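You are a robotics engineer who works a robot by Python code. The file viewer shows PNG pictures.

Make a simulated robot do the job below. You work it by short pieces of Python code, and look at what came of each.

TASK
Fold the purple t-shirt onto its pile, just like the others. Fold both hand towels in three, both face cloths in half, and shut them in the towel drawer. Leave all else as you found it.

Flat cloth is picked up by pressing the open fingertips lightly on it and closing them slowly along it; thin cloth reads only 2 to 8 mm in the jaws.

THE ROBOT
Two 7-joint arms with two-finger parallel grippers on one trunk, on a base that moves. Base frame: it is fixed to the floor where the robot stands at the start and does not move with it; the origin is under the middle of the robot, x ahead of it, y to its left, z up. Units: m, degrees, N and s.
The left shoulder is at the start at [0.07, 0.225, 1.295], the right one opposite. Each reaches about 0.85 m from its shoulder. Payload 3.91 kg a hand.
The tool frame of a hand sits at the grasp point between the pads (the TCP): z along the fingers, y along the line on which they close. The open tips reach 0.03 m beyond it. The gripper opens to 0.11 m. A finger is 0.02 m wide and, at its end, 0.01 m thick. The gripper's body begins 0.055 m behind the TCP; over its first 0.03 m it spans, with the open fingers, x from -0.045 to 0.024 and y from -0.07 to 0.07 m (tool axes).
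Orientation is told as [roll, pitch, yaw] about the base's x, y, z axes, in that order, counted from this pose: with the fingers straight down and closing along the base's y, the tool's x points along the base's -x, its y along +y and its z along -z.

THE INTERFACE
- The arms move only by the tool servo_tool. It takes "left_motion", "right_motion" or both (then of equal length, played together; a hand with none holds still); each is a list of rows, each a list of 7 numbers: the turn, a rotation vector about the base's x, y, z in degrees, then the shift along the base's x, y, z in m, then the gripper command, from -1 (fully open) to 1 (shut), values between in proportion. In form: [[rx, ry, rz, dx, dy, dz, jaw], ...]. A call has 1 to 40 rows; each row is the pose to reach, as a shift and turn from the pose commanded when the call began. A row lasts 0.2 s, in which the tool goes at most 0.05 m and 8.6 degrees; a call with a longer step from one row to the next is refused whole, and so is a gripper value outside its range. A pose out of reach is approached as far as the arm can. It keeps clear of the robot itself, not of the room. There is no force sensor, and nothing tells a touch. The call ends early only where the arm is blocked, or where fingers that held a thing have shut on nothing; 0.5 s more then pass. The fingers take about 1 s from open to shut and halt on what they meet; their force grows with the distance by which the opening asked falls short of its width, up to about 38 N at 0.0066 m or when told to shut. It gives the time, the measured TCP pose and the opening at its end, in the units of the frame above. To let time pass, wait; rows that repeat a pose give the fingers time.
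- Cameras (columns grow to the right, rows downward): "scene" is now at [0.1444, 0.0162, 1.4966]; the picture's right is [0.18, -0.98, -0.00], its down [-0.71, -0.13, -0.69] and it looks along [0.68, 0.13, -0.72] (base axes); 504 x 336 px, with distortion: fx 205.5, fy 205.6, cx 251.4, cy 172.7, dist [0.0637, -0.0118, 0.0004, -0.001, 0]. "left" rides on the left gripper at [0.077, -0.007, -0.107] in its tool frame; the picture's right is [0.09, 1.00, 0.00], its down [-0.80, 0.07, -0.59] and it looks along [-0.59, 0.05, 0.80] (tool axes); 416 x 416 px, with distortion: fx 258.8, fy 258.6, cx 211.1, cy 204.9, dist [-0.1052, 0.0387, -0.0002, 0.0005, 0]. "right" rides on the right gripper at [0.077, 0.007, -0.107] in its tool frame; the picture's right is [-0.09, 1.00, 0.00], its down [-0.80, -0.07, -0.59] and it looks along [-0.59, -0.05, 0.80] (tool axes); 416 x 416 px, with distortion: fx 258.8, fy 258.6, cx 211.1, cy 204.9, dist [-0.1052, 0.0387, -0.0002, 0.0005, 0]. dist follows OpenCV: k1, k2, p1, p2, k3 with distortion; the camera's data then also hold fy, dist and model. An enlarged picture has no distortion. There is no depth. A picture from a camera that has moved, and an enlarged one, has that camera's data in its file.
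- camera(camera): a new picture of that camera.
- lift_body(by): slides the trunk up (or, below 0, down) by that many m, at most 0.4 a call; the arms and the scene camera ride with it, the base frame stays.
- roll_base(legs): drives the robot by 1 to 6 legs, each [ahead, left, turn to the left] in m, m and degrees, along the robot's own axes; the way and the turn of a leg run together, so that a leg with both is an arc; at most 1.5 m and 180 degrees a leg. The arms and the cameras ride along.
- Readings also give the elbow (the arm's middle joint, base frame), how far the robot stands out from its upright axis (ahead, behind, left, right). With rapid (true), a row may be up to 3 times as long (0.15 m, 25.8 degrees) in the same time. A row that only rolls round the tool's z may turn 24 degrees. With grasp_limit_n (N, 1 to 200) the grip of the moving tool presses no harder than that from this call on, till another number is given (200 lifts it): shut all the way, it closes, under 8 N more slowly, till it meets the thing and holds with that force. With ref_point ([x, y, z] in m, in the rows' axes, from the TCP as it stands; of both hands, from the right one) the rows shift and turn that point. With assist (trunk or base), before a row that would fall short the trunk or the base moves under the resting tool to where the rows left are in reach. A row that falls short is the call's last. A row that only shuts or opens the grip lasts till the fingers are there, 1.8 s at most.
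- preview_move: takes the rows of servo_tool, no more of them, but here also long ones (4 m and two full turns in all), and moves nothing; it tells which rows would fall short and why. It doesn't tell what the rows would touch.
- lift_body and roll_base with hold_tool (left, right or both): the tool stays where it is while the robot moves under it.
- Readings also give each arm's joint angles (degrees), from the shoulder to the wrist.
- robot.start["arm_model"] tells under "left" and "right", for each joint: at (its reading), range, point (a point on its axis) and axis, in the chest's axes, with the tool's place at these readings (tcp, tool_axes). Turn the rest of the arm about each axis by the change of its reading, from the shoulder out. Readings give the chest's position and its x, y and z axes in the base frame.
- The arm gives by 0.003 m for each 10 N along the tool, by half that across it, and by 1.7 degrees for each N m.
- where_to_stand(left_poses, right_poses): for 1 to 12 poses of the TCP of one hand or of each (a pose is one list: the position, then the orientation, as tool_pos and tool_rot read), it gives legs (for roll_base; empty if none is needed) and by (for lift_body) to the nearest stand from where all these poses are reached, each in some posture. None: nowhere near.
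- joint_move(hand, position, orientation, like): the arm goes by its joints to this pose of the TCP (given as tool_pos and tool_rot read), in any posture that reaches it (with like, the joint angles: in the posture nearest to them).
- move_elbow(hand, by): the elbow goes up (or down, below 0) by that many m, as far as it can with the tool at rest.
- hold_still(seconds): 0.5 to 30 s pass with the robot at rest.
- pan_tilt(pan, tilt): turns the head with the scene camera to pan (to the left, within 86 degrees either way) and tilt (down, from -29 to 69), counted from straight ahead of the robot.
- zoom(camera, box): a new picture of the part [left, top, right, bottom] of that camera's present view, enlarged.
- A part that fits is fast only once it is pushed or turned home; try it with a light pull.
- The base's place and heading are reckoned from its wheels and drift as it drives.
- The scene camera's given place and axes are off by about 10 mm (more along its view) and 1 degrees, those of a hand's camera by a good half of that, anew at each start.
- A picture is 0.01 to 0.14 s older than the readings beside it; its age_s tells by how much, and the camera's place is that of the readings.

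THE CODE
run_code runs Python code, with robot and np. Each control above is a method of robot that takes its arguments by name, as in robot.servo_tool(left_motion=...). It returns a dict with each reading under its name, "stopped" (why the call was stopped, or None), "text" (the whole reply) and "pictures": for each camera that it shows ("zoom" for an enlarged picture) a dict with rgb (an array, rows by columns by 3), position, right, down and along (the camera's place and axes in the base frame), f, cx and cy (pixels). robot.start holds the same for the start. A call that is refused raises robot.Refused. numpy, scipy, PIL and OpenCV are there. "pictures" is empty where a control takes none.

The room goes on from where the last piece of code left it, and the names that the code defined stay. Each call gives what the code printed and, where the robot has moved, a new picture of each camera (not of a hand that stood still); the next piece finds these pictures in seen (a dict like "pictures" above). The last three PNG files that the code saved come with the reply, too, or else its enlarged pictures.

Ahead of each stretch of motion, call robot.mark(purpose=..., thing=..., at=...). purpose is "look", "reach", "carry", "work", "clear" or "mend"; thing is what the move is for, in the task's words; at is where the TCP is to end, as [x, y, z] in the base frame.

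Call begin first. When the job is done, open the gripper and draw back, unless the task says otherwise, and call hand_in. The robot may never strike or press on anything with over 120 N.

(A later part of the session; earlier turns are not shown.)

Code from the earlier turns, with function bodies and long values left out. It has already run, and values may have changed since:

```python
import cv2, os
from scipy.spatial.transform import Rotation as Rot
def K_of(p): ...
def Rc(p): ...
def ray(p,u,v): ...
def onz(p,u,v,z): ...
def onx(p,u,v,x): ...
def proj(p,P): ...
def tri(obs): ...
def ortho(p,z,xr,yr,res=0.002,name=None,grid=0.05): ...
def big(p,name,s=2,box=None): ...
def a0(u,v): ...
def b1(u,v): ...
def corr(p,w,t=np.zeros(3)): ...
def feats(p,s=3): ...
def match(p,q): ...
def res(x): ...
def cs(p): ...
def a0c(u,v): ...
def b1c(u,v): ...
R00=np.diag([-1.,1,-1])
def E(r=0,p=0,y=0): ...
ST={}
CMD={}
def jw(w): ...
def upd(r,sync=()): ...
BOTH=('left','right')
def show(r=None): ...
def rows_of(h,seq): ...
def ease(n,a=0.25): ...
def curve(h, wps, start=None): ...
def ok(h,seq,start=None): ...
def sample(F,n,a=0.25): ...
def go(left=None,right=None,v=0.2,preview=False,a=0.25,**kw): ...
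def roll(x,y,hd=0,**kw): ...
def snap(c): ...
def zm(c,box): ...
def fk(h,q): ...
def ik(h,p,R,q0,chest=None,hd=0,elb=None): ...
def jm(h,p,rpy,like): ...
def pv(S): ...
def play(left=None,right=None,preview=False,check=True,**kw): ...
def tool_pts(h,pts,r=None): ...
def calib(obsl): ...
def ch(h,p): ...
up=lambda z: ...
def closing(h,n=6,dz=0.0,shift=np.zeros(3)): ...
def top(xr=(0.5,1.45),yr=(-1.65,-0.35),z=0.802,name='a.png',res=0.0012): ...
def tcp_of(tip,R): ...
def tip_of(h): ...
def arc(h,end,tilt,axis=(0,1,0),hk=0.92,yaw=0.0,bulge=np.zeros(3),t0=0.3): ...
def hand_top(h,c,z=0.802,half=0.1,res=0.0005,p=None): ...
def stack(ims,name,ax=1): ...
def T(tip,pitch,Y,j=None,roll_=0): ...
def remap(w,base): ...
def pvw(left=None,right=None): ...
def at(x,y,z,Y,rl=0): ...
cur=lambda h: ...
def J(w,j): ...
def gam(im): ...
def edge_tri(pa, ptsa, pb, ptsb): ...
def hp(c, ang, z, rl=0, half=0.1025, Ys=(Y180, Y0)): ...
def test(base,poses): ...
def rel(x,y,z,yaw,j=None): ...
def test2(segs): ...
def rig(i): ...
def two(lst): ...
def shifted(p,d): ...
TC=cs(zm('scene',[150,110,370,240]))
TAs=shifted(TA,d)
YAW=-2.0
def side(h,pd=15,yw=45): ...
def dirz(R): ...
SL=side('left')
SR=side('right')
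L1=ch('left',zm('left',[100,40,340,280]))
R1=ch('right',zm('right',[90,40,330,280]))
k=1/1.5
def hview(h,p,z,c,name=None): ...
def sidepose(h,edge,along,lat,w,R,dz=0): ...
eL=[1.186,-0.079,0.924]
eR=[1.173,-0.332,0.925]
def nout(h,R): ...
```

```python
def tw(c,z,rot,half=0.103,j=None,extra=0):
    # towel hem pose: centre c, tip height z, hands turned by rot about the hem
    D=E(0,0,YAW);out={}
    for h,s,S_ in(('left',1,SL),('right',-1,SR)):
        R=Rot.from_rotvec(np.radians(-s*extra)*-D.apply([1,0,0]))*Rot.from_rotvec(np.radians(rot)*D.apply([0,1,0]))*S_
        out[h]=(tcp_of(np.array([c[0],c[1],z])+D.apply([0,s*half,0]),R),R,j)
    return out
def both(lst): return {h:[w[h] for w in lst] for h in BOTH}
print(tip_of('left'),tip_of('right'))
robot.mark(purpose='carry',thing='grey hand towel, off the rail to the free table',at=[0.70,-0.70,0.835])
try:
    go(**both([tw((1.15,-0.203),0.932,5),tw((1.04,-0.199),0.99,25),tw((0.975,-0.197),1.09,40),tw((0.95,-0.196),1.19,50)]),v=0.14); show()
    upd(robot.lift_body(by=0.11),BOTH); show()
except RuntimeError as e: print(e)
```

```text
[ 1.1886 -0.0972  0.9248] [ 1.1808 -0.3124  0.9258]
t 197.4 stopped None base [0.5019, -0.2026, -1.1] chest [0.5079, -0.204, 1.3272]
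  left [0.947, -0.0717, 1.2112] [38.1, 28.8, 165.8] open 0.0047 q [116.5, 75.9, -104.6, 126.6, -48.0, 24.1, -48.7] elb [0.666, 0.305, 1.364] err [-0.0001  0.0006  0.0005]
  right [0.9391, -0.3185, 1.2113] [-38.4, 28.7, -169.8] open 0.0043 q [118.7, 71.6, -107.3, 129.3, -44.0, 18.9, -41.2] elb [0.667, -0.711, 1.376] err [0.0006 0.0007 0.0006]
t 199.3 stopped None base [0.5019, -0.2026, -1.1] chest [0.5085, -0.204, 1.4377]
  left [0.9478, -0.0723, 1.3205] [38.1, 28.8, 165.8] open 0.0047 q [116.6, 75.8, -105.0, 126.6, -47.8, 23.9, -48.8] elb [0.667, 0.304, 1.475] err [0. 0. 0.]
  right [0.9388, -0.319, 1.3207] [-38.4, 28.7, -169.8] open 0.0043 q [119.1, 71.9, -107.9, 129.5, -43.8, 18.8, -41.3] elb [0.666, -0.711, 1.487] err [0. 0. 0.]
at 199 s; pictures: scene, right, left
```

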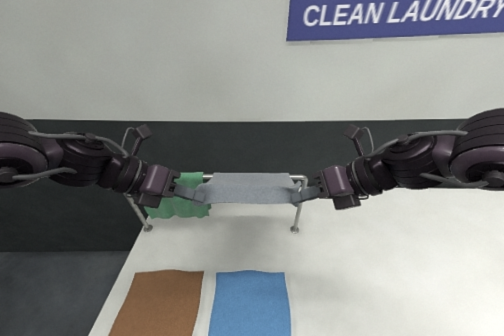

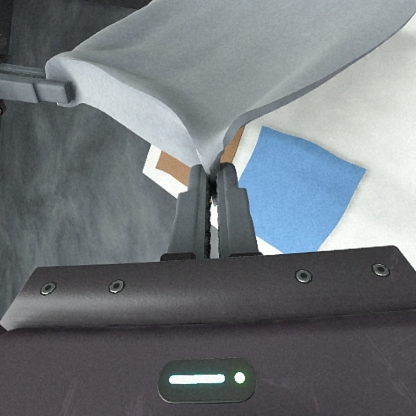

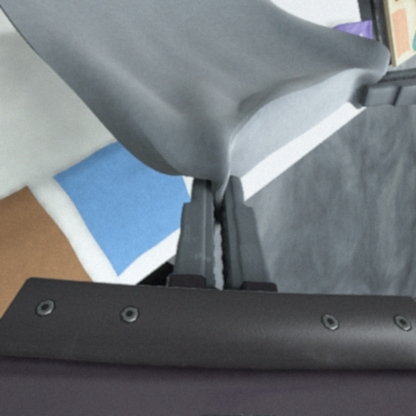

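```python
try:
    go(**both([tw((0.935,-0.1955),1.325,55)]),v=0.06)
    roll(0.34,-0.197,-1.1); show()
except RuntimeError as e: print(e)
```

```text
t 203.2 stopped None base [0.3403, -0.199, -1.3] chest [0.346, -0.1982, 1.4378]
  left [0.7722, -0.0671, 1.3476] [39.2, 23.8, 166.3] open 0.0047 q [119.5, 75.0, -101.7, 126.1, -52.9, 30.2, -42.9] elb [0.51, 0.308, 1.482] err [0. 0. 0.]
  right [0.7632, -0.3138, 1.3477] [-39.0, 24.0, -170.7] open 0.0043 q [122.0, 71.0, -104.4, 129.1, -48.5, 25.1, -34.7] elb [0.505, -0.704, 1.495] err [0. 0. 0.]
at 203 s; pictures: scene, right, left
```

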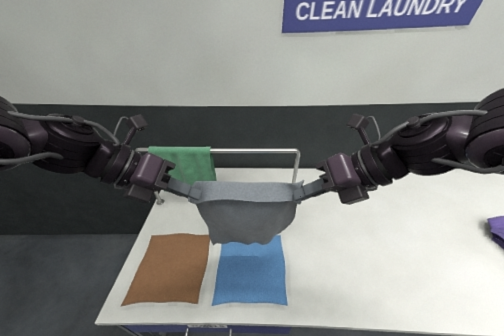

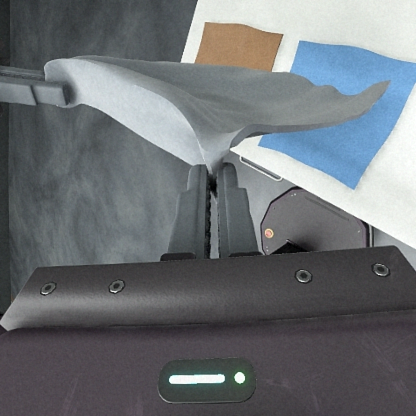

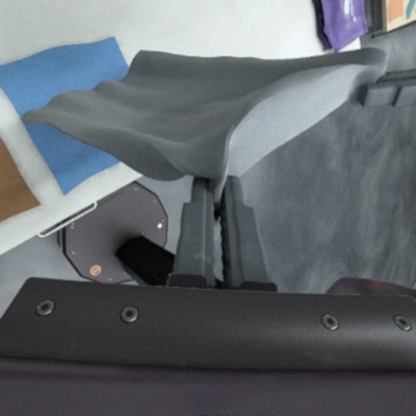

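```python
roll(0.46,-0.95,-2.0); show()
S12=cs(snap('scene')); ortho(S12,0.80,(0.55,1.5),(-1.7,0.0),0.0015,'b.png');
print(onz(ch('right',snap('right')),300,200,0.8))
```

```text
t 210.1 stopped None base [0.4663, -0.9337, -1.3] chest [0.4717, -0.9388, 1.4378]
  left [0.897, -0.8079, 1.3471] [39.1, 23.6, 166.2] open 0.0047 q [119.5, 75.1, -101.7, 126.3, -52.9, 30.3, -42.8] elb [0.633, -0.429, 1.482] err [0. 0. 0.]
  right [0.8875, -1.0541, 1.3468] [-39.2, 23.9, -170.9] open 0.0043 q [122.1, 71.0, -104.3, 129.3, -48.5, 25.0, -34.5] elb [0.627, -1.441, 1.495] err [0. 0. 0.]
[ 0.7661 -0.9522  0.8   ]
at 211 s; pictures: scene, right, left, b.png
```

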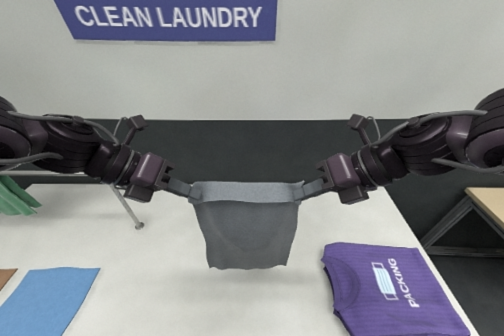

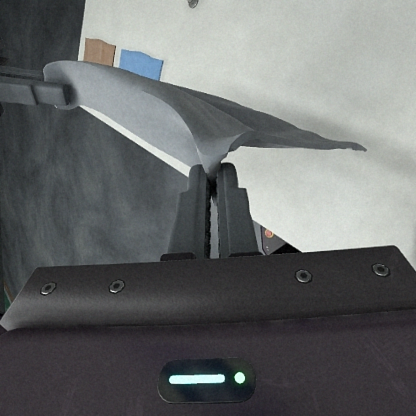

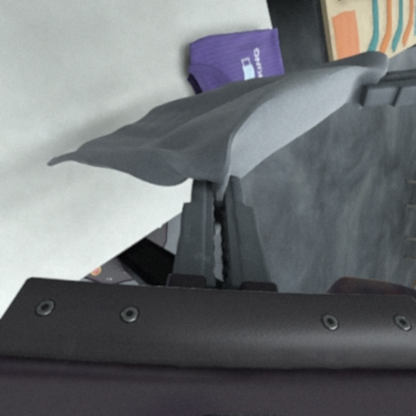

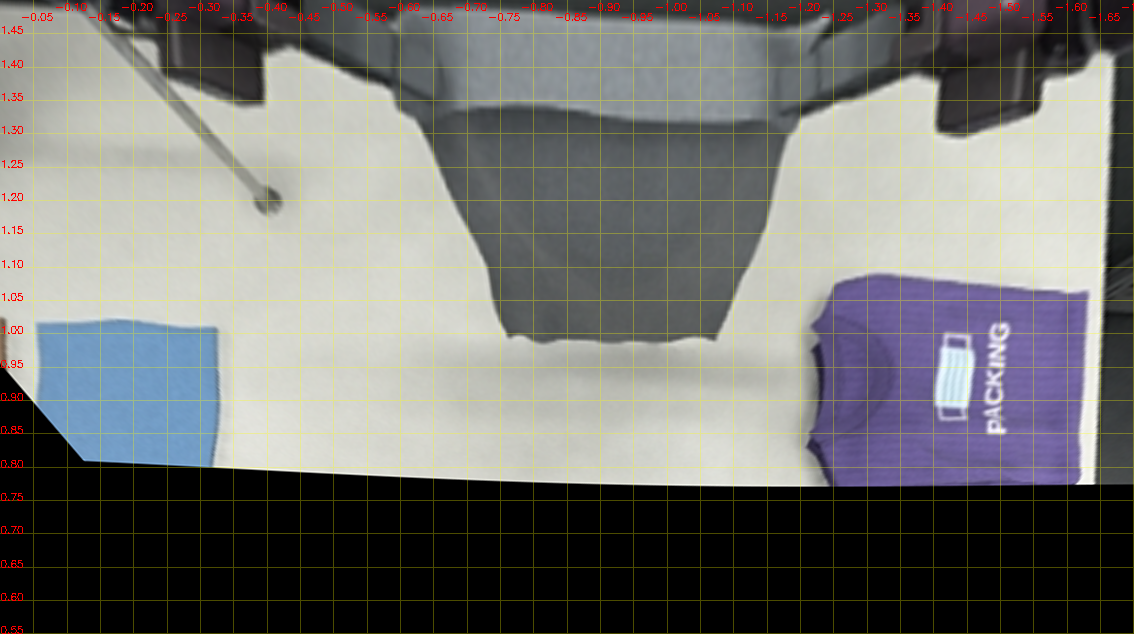

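```python
YAW=-1.6;SL=side('left');SR=side('right')
def lay(yc):
    def P(x,z,rot,extra=0): return tw((x,yc+np.tan(np.radians(YAW))*(x-0.9)),z,rot,extra=extra)
    return both([P(1.06,1.335,52),P(1.16,1.305,50),P(1.14,1.24,52),P(1.03,1.12,58),P(0.90,1.0,66),P(0.78,0.895,74),P(0.715,0.838,78),P(0.69,0.818,80)])
for e in (0,10): print(tw((0.7,-0.93),0.82,80,extra=e)['left'][1].as_matrix()@R00)
try:
    go(**lay(-0.935),v=0.16); show()
    upd(robot.pan_tilt(pan=0,tilt=58)); top((0.6,1.3),(-1.35,-0.5),0.803,res=0.0008)
except RuntimeError as e: print(e)
```

```text
[[ 0.9776 -0.1423 -0.1553]
 [-0.2103 -0.7034 -0.6789]
 [-0.0126  0.6964 -0.7176]]
[[ 0.9777 -0.1454 -0.1515]
 [-0.2053 -0.8136 -0.544 ]
 [-0.0442  0.563  -0.8253]]
t 220.4 stopped None base [0.4663, -0.9332, -1.3] chest [0.4706, -0.9351, 1.438]
  left [0.697, -0.8028, 0.8387] [44.3, -0.5, 167.8] open 0.0048 q [46.5, 49.6, -122.4, 89.4, -7.3, 16.0, -70.8] elb [0.689, -0.497, 1.288] err [-0.0005  0.003  -0.0008]
  right [0.6908, -1.0497, 0.8394] [-44.1, -0.5, -171.1] open 0.0043 q [47.7, 46.2, -124.8, 90.5, -4.5, 12.4, -66.9] elb [0.682, -1.37, 1.282] err [ 0.0002  0.003  -0.0001]
at 222 s; pictures: scene, right, left, a.png
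```

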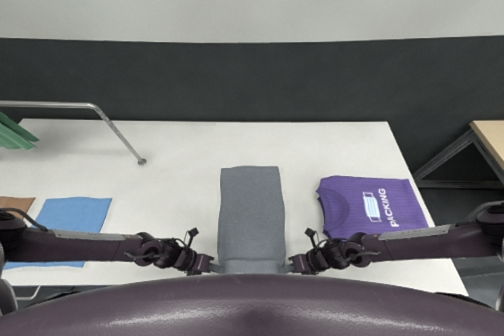

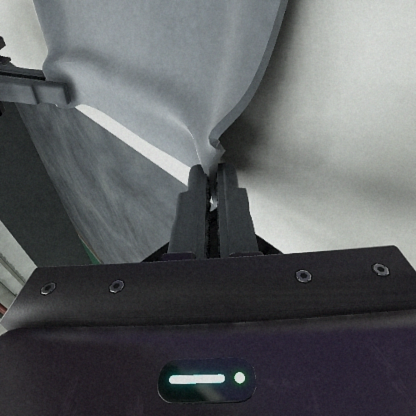

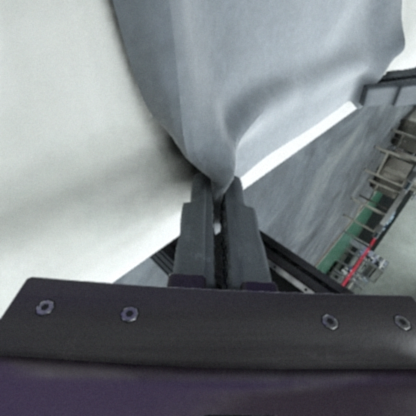

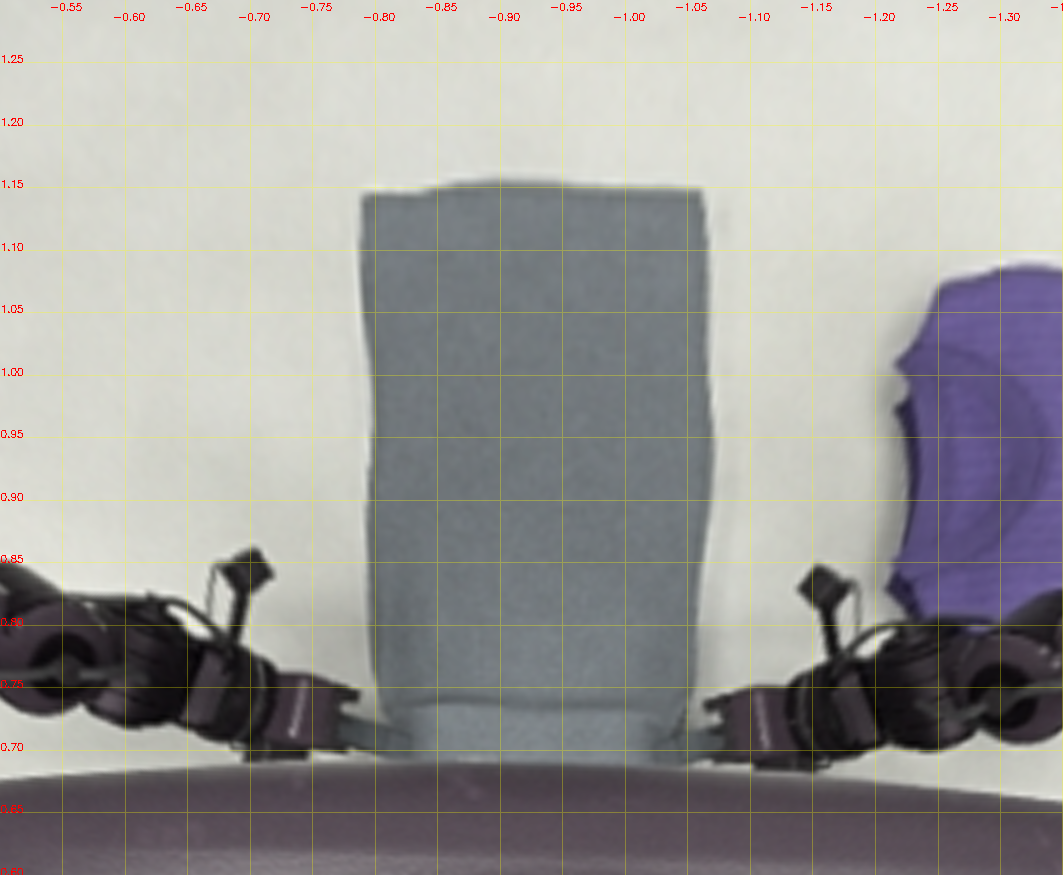

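```python
def release_side():
    W={}
    for h,s in(('left',1),('right',-1)):
        p,R=CMD[h]; yv=R.apply([0,1,0]); nup=yv*np.sign(yv[2]); out=E(0,0,YAW).apply([0,s,0])
        q=p+nup*0.013+out*0.004
        W[h]=[(q,R,jw(0.03)),(q+out*0.03-up(0.002),R,None),(q+out*0.055+up(0.006),R,None),(q+out*0.065+up(0.06),R,None)]
    return W
robot.mark(purpose='clear',thing='grey hand towel',at=[0.70,-1.11,0.91])
try:
    go(**release_side(),v=0.06); show()
    top((0.6,1.3),(-1.35,-0.5),0.803,res=0.0008)
except RuntimeError as e: print(e)
```

```text
t 224.2 stopped None base [0.4663, -0.9332, -1.3] chest [0.4701, -0.935, 1.4379]
  left [0.6971, -0.743, 0.908] [44.2, -0.5, 167.8] open 0.0298 q [54.0, 66.9, -121.2, 102.7, -17.1, 18.4, -76.5] elb [0.649, -0.445, 1.351] err [-0.0005  0.003  -0.0006]
  right [0.6869, -1.1098, 0.9081] [-44.0, -0.6, -171.1] open 0.0302 q [55.1, 64.0, -123.7, 104.6, -13.8, 14.4, -73.0] elb [0.64, -1.426, 1.345] err [-0.0005  0.0026 -0.0005]
at 224 s; pictures: scene, right, left, a.png
```

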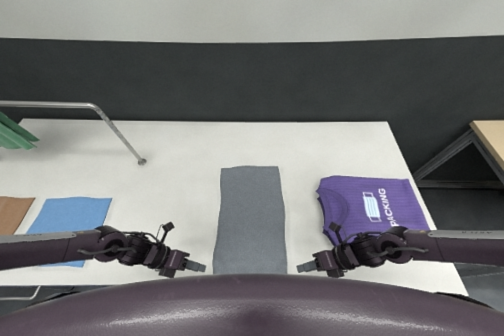

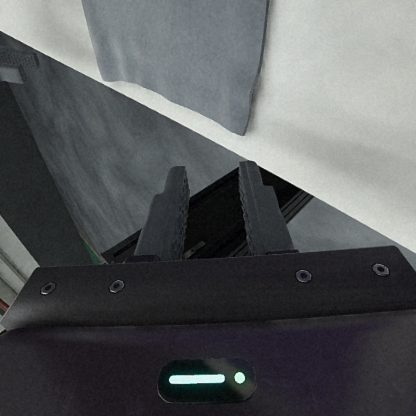

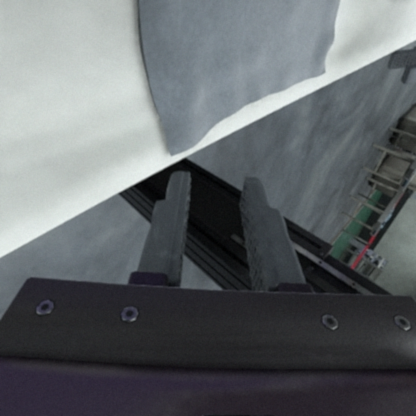

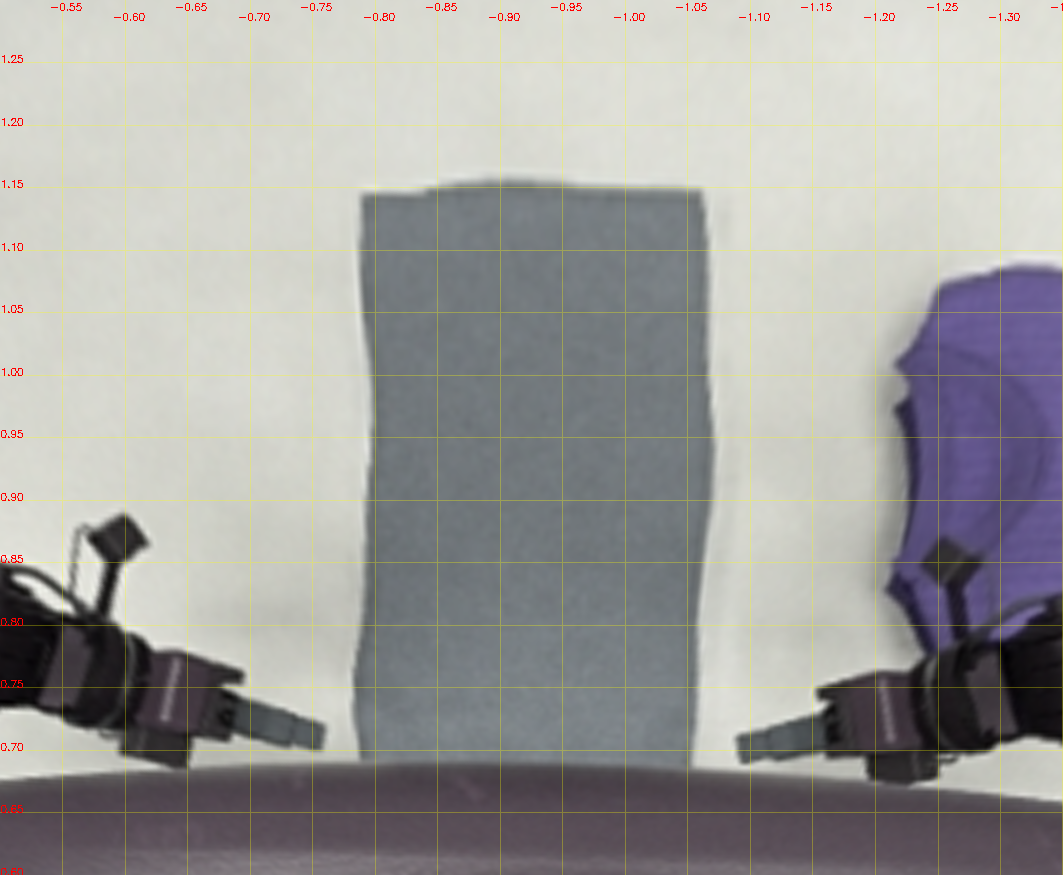

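```python
bx,by,bh=ST['robot x, y, heading']
robot.mark(purpose='reach',thing='green hand towel, front corners',at=[1.17,-0.02,0.935])
try:
    go(left=[([bx+0.46,by+0.30,1.085],SL,jw(0.045))],right=[([bx+0.46,by-0.17,1.085],SR,jw(0.045))],v=0.2)
    upd(robot.lift_body(by=-0.115),BOTH)
    roll(0.50,0.03,-1.3); upd(robot.pan_tilt(pan=6,tilt=42)); show()
    TD=cs(zm('scene',[150,110,350,240])); big({'rgb':gam(TD['rgb'])},'a.png',2)
except RuntimeError as e: print(e)
```

```text
t 236.4 stopped None base [0.5142, 0.0215, -2.4] chest [0.5155, 0.0248, 1.3233]
  left [0.9785, 0.3185, 0.9693] [-0.4, 75.0, 131.5] open 0.0458 q [58.4, 83.5, -116.4, 99.7, 32.7, 29.2, -112.9] elb [0.644, 0.54, 1.289] err [ 0.      0.0011 -0.0004]
  right [0.9677, -0.1517, 0.9695] [-0.2, 75.0, -138.3] open 0.0443 q [58.9, 68.5, -117.5, 111.0, 33.1, 4.1, -120.5] elb [0.663, -0.481, 1.25] err [0.0001 0.0013 0.0003]
at 236 s; pictures: scene, right, left, a.png
```

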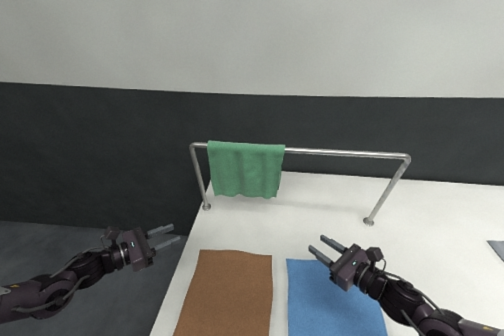

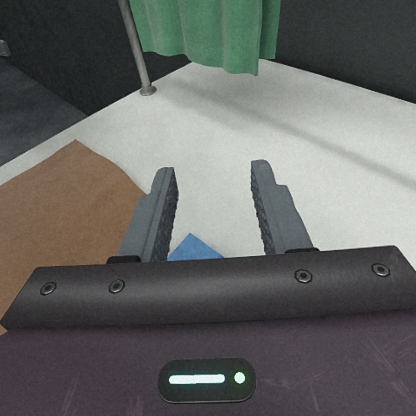

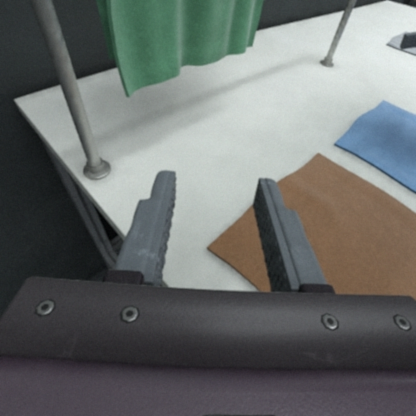

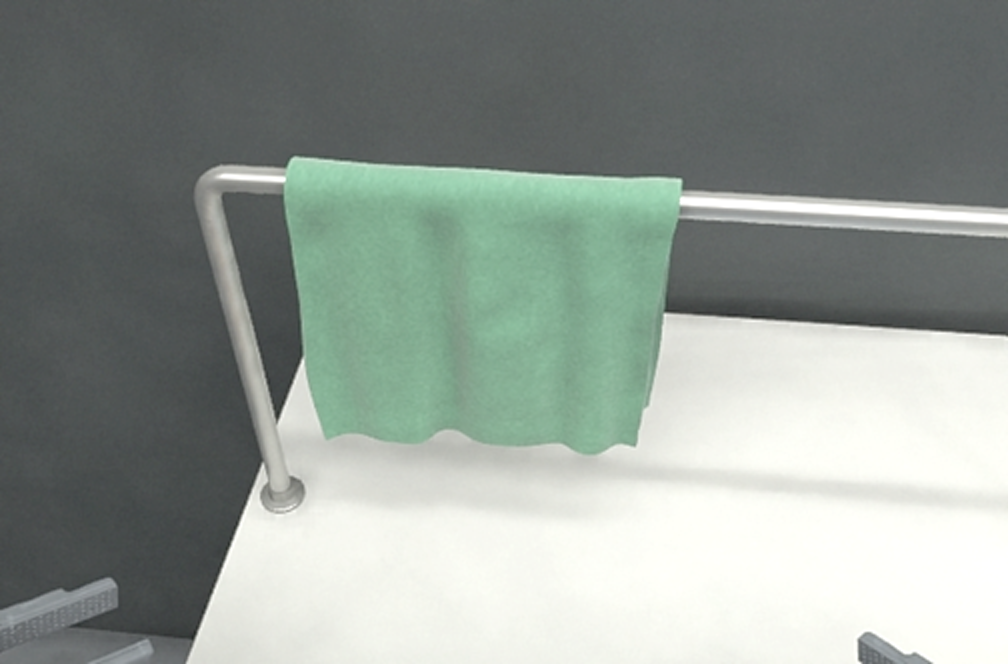

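```python
L=ch('left',seen['left']);R_=ch('right',seen['right']);S13=cs(seen['scene'])
print('postL',tri([(L,96,168),(R_,148,91),(TD,141.5,247.5)]),'postR',tri([(L,327,63),(S13,369,221)]))
print('FL',tri([(L,128,97),(TD,163,220),(R_,143,51)]),'FR',tri([(R_,257,75),(TD,318,222.5)]),'BR',tri([(R_,275,59),(TD,324,203)]))
ZL=ch('left',zm('left',[80,0,200,120]));ZR=ch('right',zm('right',[200,0,310,110]))
stack([gam(ZL['rgb']),gam(ZR['rgb'])],'a.png')
```

```text
postL (array([1.2257, 0.2773, 0.804 ]), [0.0005941106414335837, 0.0031683227547626225, 0.0028340636561147332]) postR (array([ 1.1901, -0.4051,  0.8097]), [0.0020033094500677665, 0.002003309450067898])
FL (array([1.2024, 0.2214, 0.9061]), [0.0015627289028438097, 0.0033186229703321616, 0.0021878685905499474]) FR (array([ 1.2024, -0.0235,  0.9171]), [0.0014403316698492865, 0.0014403316698494248]) BR (array([ 1.2315, -0.0324,  0.93  ]), [0.0019044234497982517, 0.0019044234497984367])
at 236 s; pictures: a.png
```

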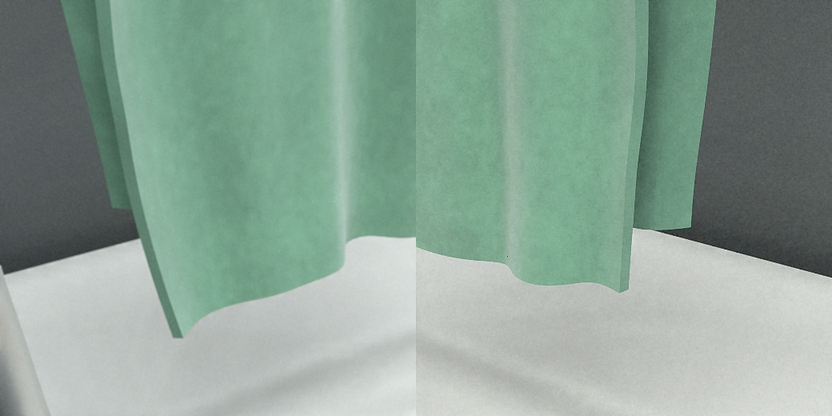

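```python
print(onz(ZL,112,208,0.935),onz(ZL,112,208,0.925),onz(ZL,177,338,0.906),onz(ZR,625-416,291,0.917))
YAW=-3.0;SL=side('left');SR=side('right')
eL=[1.202,0.2215,0.916];eR=[1.202,-0.0235,0.926]
try:
    go(left=[sidepose('left',eL,-0.09,0.0,0.045,SL,0.025),sidepose('left',eL,-0.025,0.008,0.04,SL,0.007)],right=[sidepose('right',eR,-0.09,0.004,0.045,SR,0.025),sidepose('right',eR,-0.025,0.008,0.04,SR,0.007)],v=0.12); show()
    L2=ch('left',zm('left',[130,80,310,260]));R2=ch('right',zm('right',[120,80,300,260]))
    stack([gam(cv2.resize(L2['rgb'],None,fx=1.5,fy=1.5)),gam(cv2.resize(R2['rgb'],None,fx=1.5,fy=1.5))],'b.png')
except RuntimeError as e: print(e)
```

```text
[1.2439 0.2153 0.935 ] [1.2662 0.2033 0.925 ] [1.2    0.2236 0.906 ] [ 1.1984 -0.0247  0.917 ]
t 239.6 stopped None base [0.5142, 0.0214, -2.4] chest [0.5178, 0.0251, 1.323]
  left [1.1562, 0.2547, 0.9305] [0.7, 75.2, 132.7] open 0.0398 q [57.1, 51.6, -105.2, 64.8, 27.8, 28.6, -100.7] elb [0.768, 0.462, 1.209] err [-0.0008  0.0011 -0.0003]
  right [1.1538, -0.0495, 0.9406] [-0.6, 74.9, -138.5] open 0.0403 q [60.7, 33.8, -106.7, 72.6, 22.8, 3.1, -104.9] elb [0.789, -0.365, 1.191] err [-0.0001  0.0012 -0.0002]
at 240 s; pictures: scene, right, left, b.png
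```

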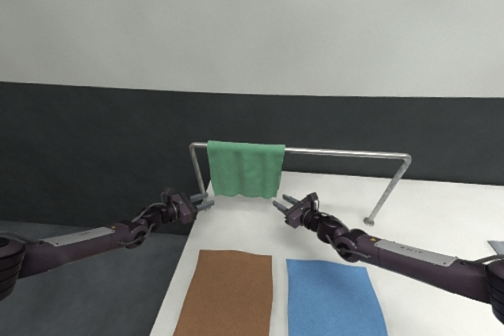

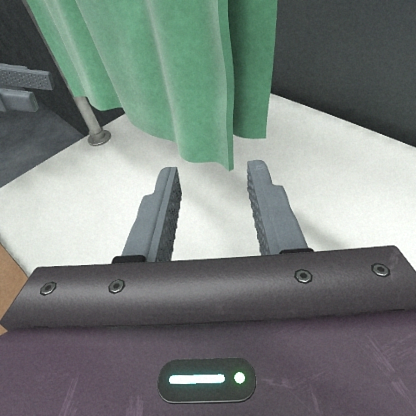

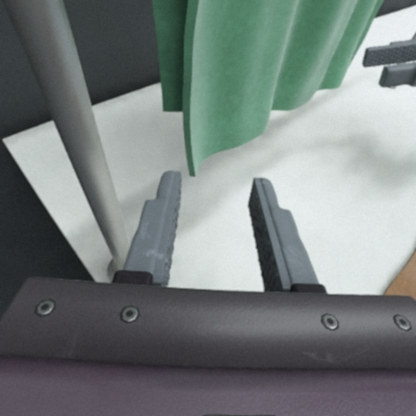

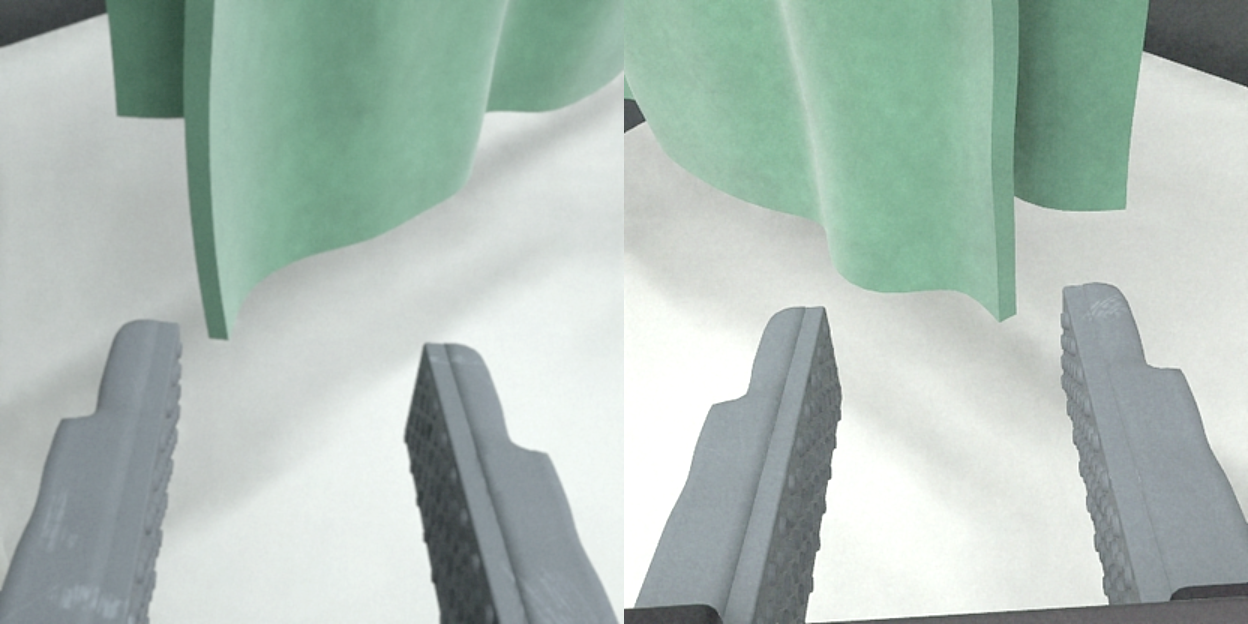

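```python
print(tri([(L2,218*k,339*k),(ZL,177,338)]),tri([(R2,(1008-624)*k,319*k),(ZR,625-416,291)]))
try:
    go(left=[sidepose('left',eL,0.02,0.009,0.04,SL,0.001)],right=[sidepose('right',eR,-0.01,0.008,0.052,SR,0.004),sidepose('right',eR,0.018,0.008,0.052,SR,0.001)],v=0.04)
    robot.mark(purpose='work',thing='green hand towel, grip front corners',at=list(CMD['right'][0]))
    play(left=closing('left',5,0,nout('left',SL)*0.009),right=closing('right',5,0,nout('right',SR)*0.012)); show()
    stack([gam(cv2.resize(zm('left',[130,80,310,260])['rgb'],None,fx=1.5,fy=1.5)),gam(cv2.resize(zm('right',[120,80,300,260])['rgb'],None,fx=1.5,fy=1.5))],'b.png')
    print(tip_of('left'),tip_of('right'))
except RuntimeError as e: print(e)
```

```text
(array([1.2056, 0.2204, 0.9024]), [0.00010044318625422003, 0.00010044318625433928]) (array([ 1.2031, -0.0217,  0.9144]), [7.290539500126701e-05, 7.290539500138401e-05])
t 242.8 stopped None base [0.5142, 0.0214, -2.4] chest [0.5183, 0.0251, 1.323]
  left [1.1946, 0.2274, 0.9244] [0.9, 74.9, 132.9] open 0.003 q [57.1, 43.0, -103.0, 54.6, 25.3, 29.7, -99.2] elb [0.793, 0.427, 1.193] err [ 0.0001  0.0006 -0.0004]
  right [1.1895, -0.025, 0.9349] [0.4, 74.9, -137.5] open 0.0037 q [60.2, 25.5, -104.7, 61.1, 20.6, 5.7, -103.0] elb [0.806, -0.326, 1.18] err [-0.0003  0.0014  0.0001]
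[1.2139 0.2053 0.917 ] [ 1.2114 -0.007   0.927 ]
at 243 s; pictures: scene, right, left, b.png
```

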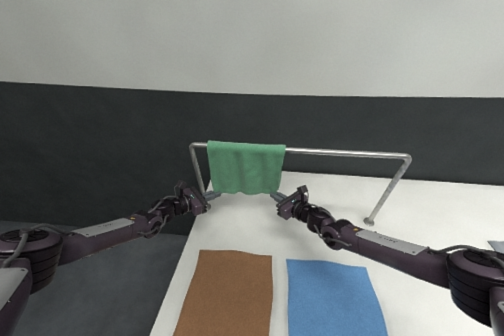

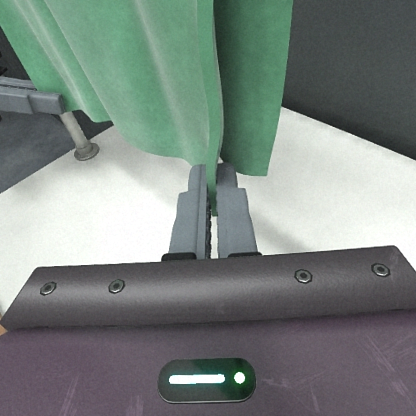

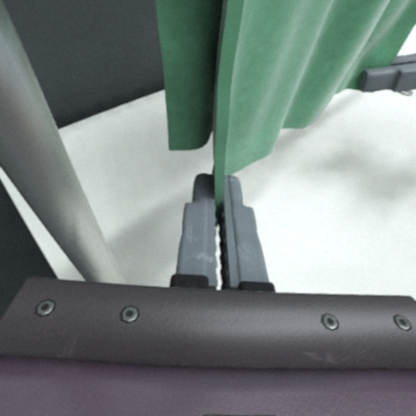

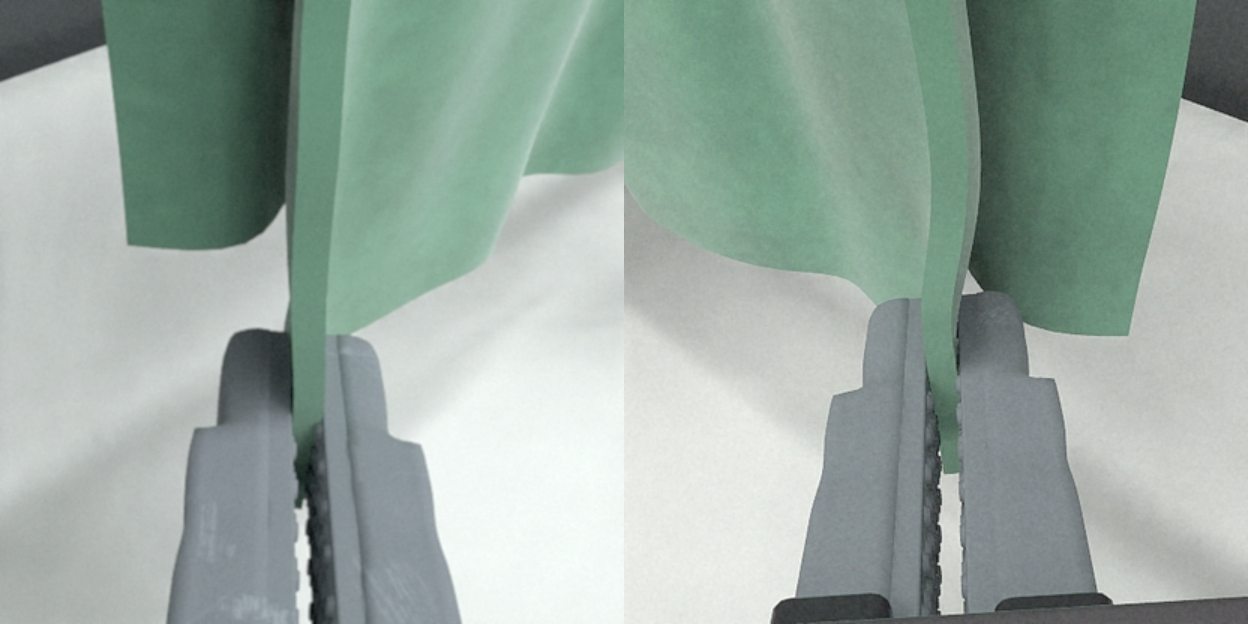

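```python
robot.mark(purpose='carry',thing='green hand towel, off the rail to the free table',at=[0.70,-0.72,0.835])
def Pg(x,z,rot): return tw((x,0.099+0.052*(1.213-x)),z,rot,half=0.111)
try:
    go(**both([Pg(1.175,0.93,5),Pg(1.06,0.99,25),Pg(0.995,1.09,40),Pg(0.96,1.205,54)]),v=0.14)
    upd(robot.lift_body(by=0.118),BOTH); show()
    roll(0.35,0.02,-2.4); show()
except RuntimeError as e: print(e)
```

```text
t 249.6 stopped None base [0.5142, 0.0214, -2.4] chest [0.5168, 0.0252, 1.441]
  left [0.9612, 0.2453, 1.3439] [39.1, 24.8, 165.3] open 0.0029 q [111.8, 85.0, -93.4, 117.4, -65.3, 37.2, -63.1] elb [0.648, 0.541, 1.457] err [0. 0. 0.]
  right [0.9472, -0.0176, 1.3434] [-38.8, 25.0, -171.3] open 0.0037 q [101.8, 54.9, -84.3, 124.9, -52.3, 13.0, -29.6] elb [0.745, -0.446, 1.482] err [0. 0. 0.]
t 251.7 stopped None base [0.3432, 0.02, -2.8] chest [0.3493, 0.0241, 1.441]
  left [0.7953, 0.2418, 1.3456] [39.1, 25.0, 165.1] open 0.0029 q [111.9, 84.9, -93.4, 117.3, -65.3, 37.2, -62.9] elb [0.486, 0.5389, 1.458] err [0. 0. 0.]
  right [0.7803, -0.0211, 1.3449] [-38.8, 24.9, -171.5] open 0.0037 q [101.9, 54.8, -84.3, 124.6, -52.5, 13.3, -29.5] elb [0.579, -0.448, 1.482] err [0. 0. 0.]
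at 252 s; pictures: scene, right, left
```

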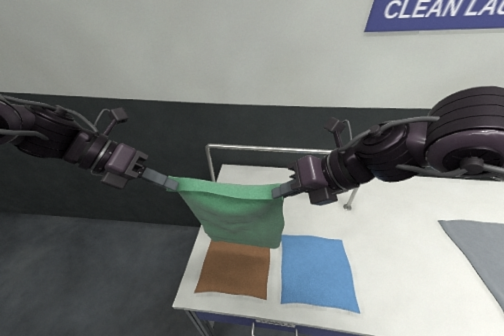

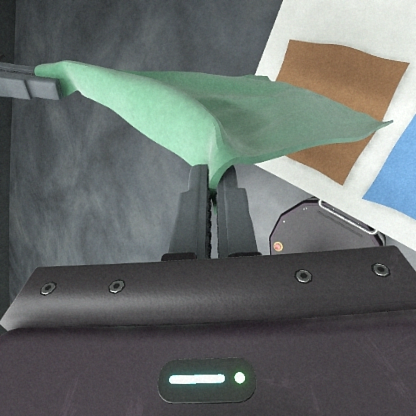

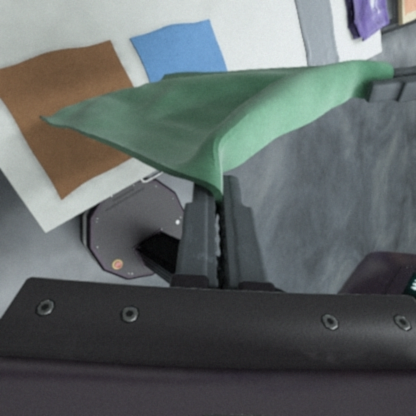

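```python
roll(0.47,-0.63,-2.8); upd(robot.pan_tilt(pan=0,tilt=58)); show()
S14=top((0.6,1.5),(-1.3,0.1),0.802,res=0.0012)
```

```text
t 259.9 stopped None base [0.4625, -0.6103, -3.6] chest [0.4696, -0.61, 1.441]
  left [0.9187, -0.4, 1.3446] [39.1, 24.8, 164.1] open 0.0029 q [111.9, 84.9, -93.4, 117.4, -65.4, 37.2, -62.9] elb [0.613, -0.097, 1.457] err [-0.0003  0.0011  0.    ]
  right [0.899, -0.6624, 1.3441] [-38.8, 24.8, -172.5] open 0.0037 q [101.9, 54.9, -84.2, 124.7, -52.5, 13.3, -29.4] elb [0.688, -1.086, 1.482] err [-0.0004  0.0012  0.0001]
at 260 s; pictures: scene, right, left, a.png
```

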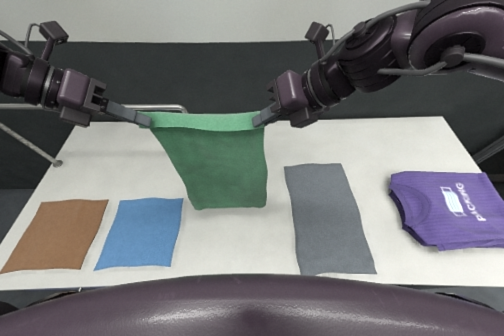

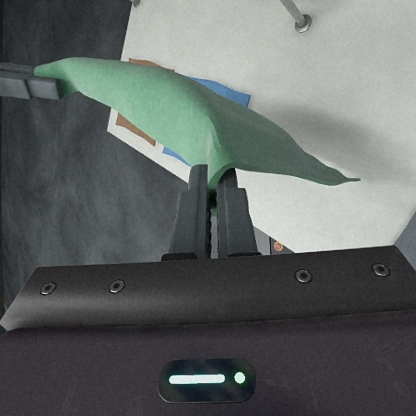

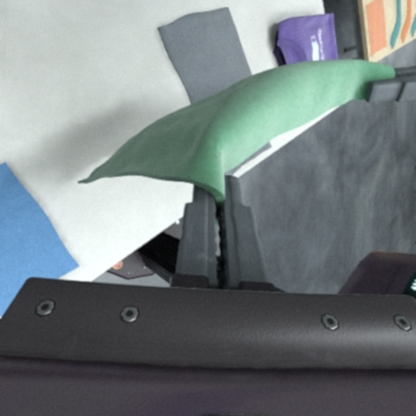

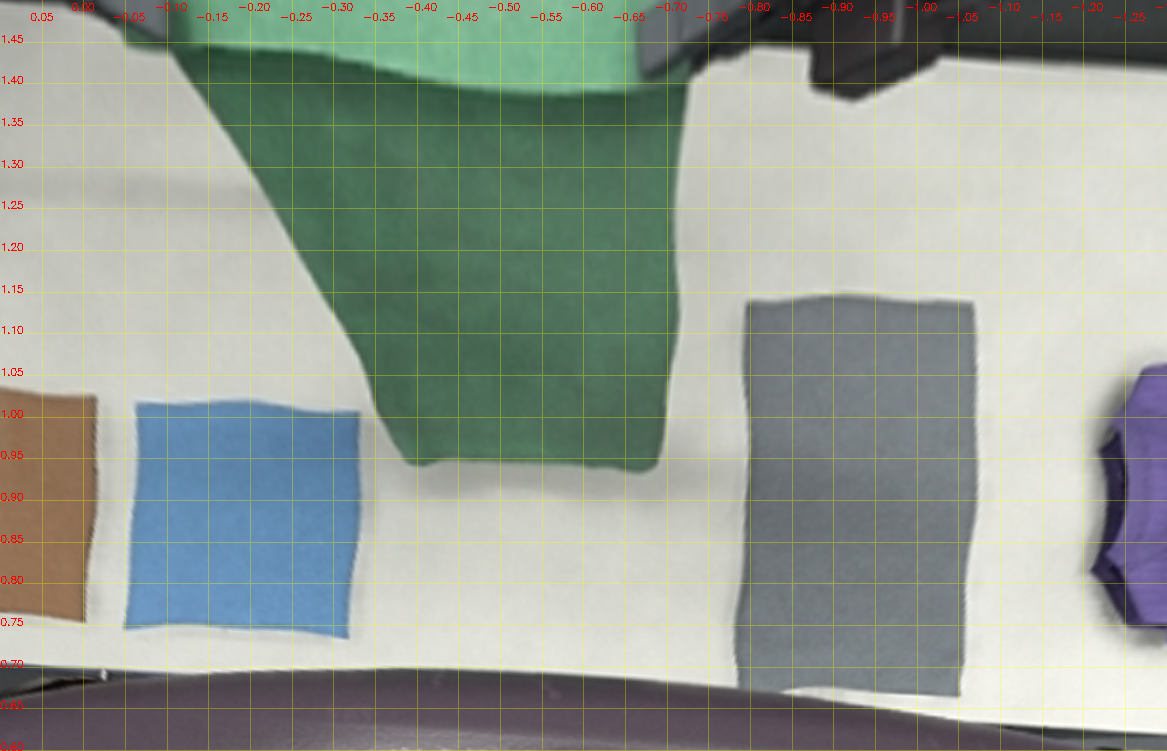

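```python
YAW=-3.3;SL=side('left');SR=side('right')
def lay(yc,half,dx=0):
    def P(x,z,rot,extra=0): return tw((x+dx,yc+np.tan(np.radians(YAW))*(x-0.9)),z,rot,half=half)
    return both([P(1.06,1.335,52),P(1.16,1.305,50),P(1.14,1.245,52),P(1.03,1.12,58),P(0.90,1.0,66),P(0.78,0.895,74),P(0.715,0.838,78),P(0.69,0.818,80)])
try:
    go(**lay(-0.585,0.111,0.008),v=0.17); show()
    robot.mark(purpose='clear',thing='green hand towel',at=[0.70,-0.76,0.91])
    W={}
    for h,s in(('left',1),('right',-1)):
        p,R=CMD[h]; yv=R.apply([0,1,0]); nup=yv*np.sign(yv[2]); out=E(0,0,YAW).apply([0,s,0])
        q=p+nup*0.013+out*0.004
        W[h]=[(q,R,jw(0.03)),(q+out*0.028+up(0.002),R,None),(q+out*0.045+up(0.016),R,None),(q+out*0.055+up(0.06),R,None)]
    go(**W,v=0.06); show()
    S15=top((0.6,1.5),(-1.3,0.1),0.802,res=0.0012)
except RuntimeError as e: print(e)
```

```text
t 268.7 stopped None base [0.4625, -0.6103, -3.6] chest [0.4685, -0.6104, 1.441]
  left [0.7092, -0.4408, 0.8386] [44.2, -0.7, 166.0] open 0.0029 q [42.8, 55.0, -116.2, 86.4, -11.9, 21.5, -75.9] elb [0.685, -0.164, 1.298] err [-0.0005  0.0011 -0.0009]
  right [0.6944, -0.7038, 0.8402] [-44.1, -0.4, -172.6] open 0.0036 q [41.3, 43.9, -113.2, 88.5, -12.6, 10.1, -70.6] elb [0.6519, -1.044, 1.264] err [-0.0001  0.0006  0.0007]
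t 270.9 stopped None base [0.4625, -0.6103, -3.6] chest [0.4681, -0.6106, 1.441]
  left [0.7114, -0.3911, 0.9081] [44.2, -0.9, 166.0] open 0.0299 q [50.9, 70.3, -116.5, 98.9, -20.6, 23.4, -80.0] elb [0.653, -0.121, 1.36] err [ 0.0005  0.0009 -0.0005]
  right [0.6895, -0.7534, 0.9088] [-44.1, -0.5, -172.6] open 0.0296 q [47.9, 59.3, -113.1, 103.9, -18.5, 10.1, -72.3] elb [0.623, -1.096, 1.322] err [-0.0006  0.0006  0.0002]
at 271 s; pictures: scene, right, left, a.png
```

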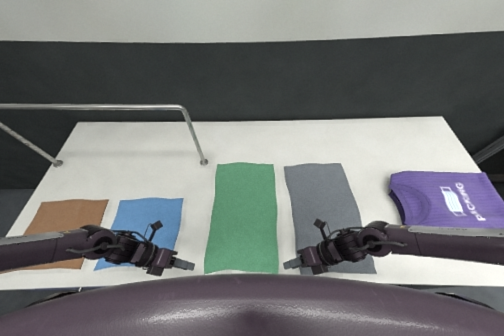

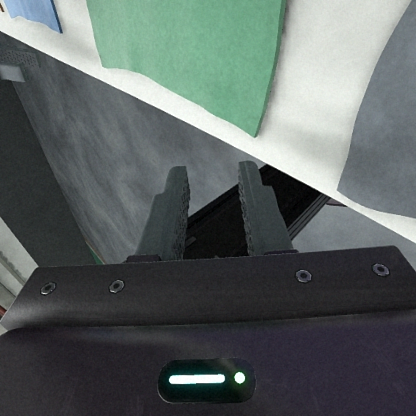

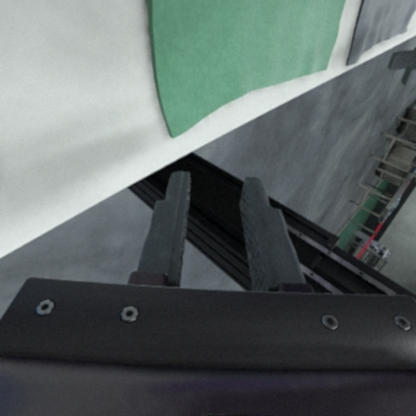

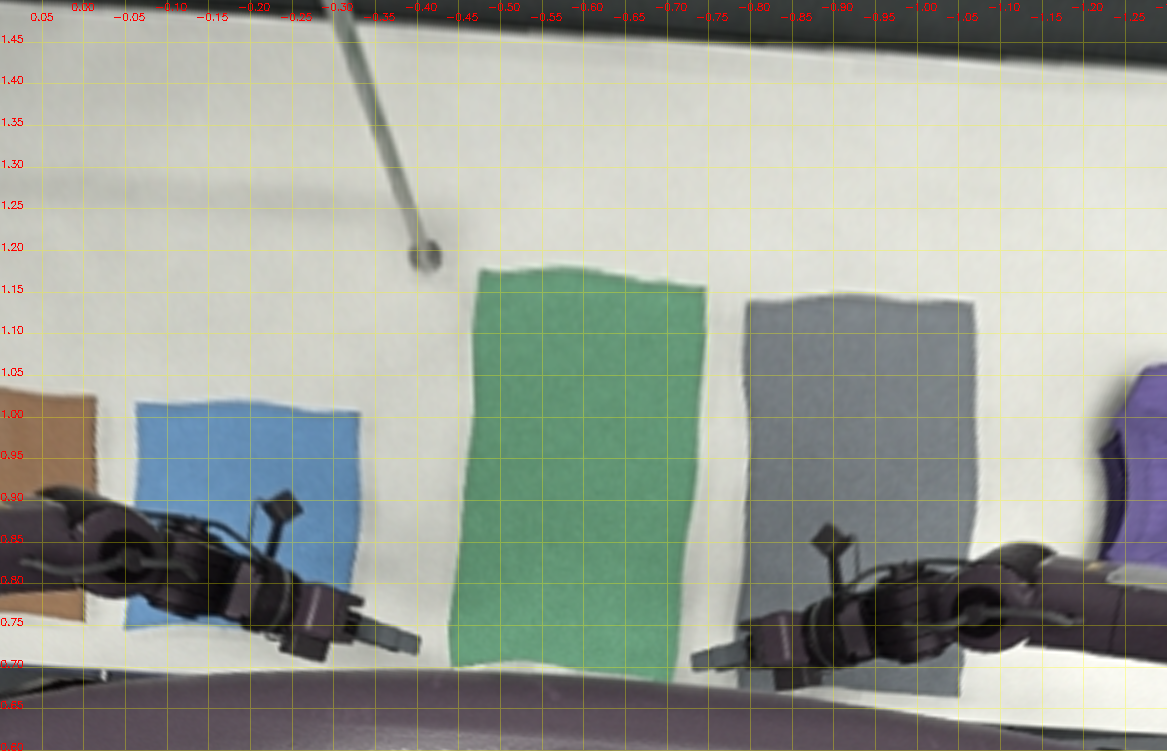

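```python
TF=[np.array([1.193,-0.409]),-3.3]
def tf(x,y,z=0.0):
    v=E(0,0,TF[1]).apply([x-1.18,y+0.378,0]); return np.array([TF[0][0]+v[0],TF[0][1]+v[1],z])
def itf(P):
    v=E(0,0,-TF[1]).apply([P[0]-TF[0][0],P[1]-TF[0][1],0]); return np.array([v[0]+1.18,v[1]-0.378,P[2] if len(P)>2 else 0])
def intable(p):
    q=dict(p);D=E(0,0,-TF[1]);q['position']=itf(p['position'])
    for k_ in('right','down','along'): q[k_]=D.apply(p[k_])
    return q
robot.mark(purpose='reach',thing='towel drawer handle',at=list(tf(0.618,-0.018,0.71)))
b=tf(0.12,-0.23); roll(b[0],b[1],-3.5); upd(robot.lift_body(by=-0.10),BOTH); show()
S16=cs(snap('scene')); ZD=cs(zm('scene',[90,130,300,270])); big({'rgb':gam(ZD['rgb'])},'b.png',2)
ortho(intable(S16),0.802,(0.5,1.5),(-1.3,0.45),0.0015,'a.png');
```

```text
t 276.2 stopped None base [0.1469, -0.1922, -3.9] chest [0.1455, -0.1932, 1.3416]
  left [0.3892, 0.0265, 0.8084] [44.2, -0.9, 165.9] open 0.0299 q [50.6, 70.3, -116.2, 98.8, -20.7, 23.5, -80.1] elb [0.331, 0.296, 1.26] err [0. 0. 0.]
  right [0.3665, -0.3356, 0.81] [-44.1, -0.5, -172.7] open 0.0296 q [47.8, 59.4, -112.9, 104.0, -18.6, 10.0, -72.3] elb [0.3, -0.679, 1.223] err [0. 0. 0.]
at 276 s; pictures: scene, right, left, b.png, a.png
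```

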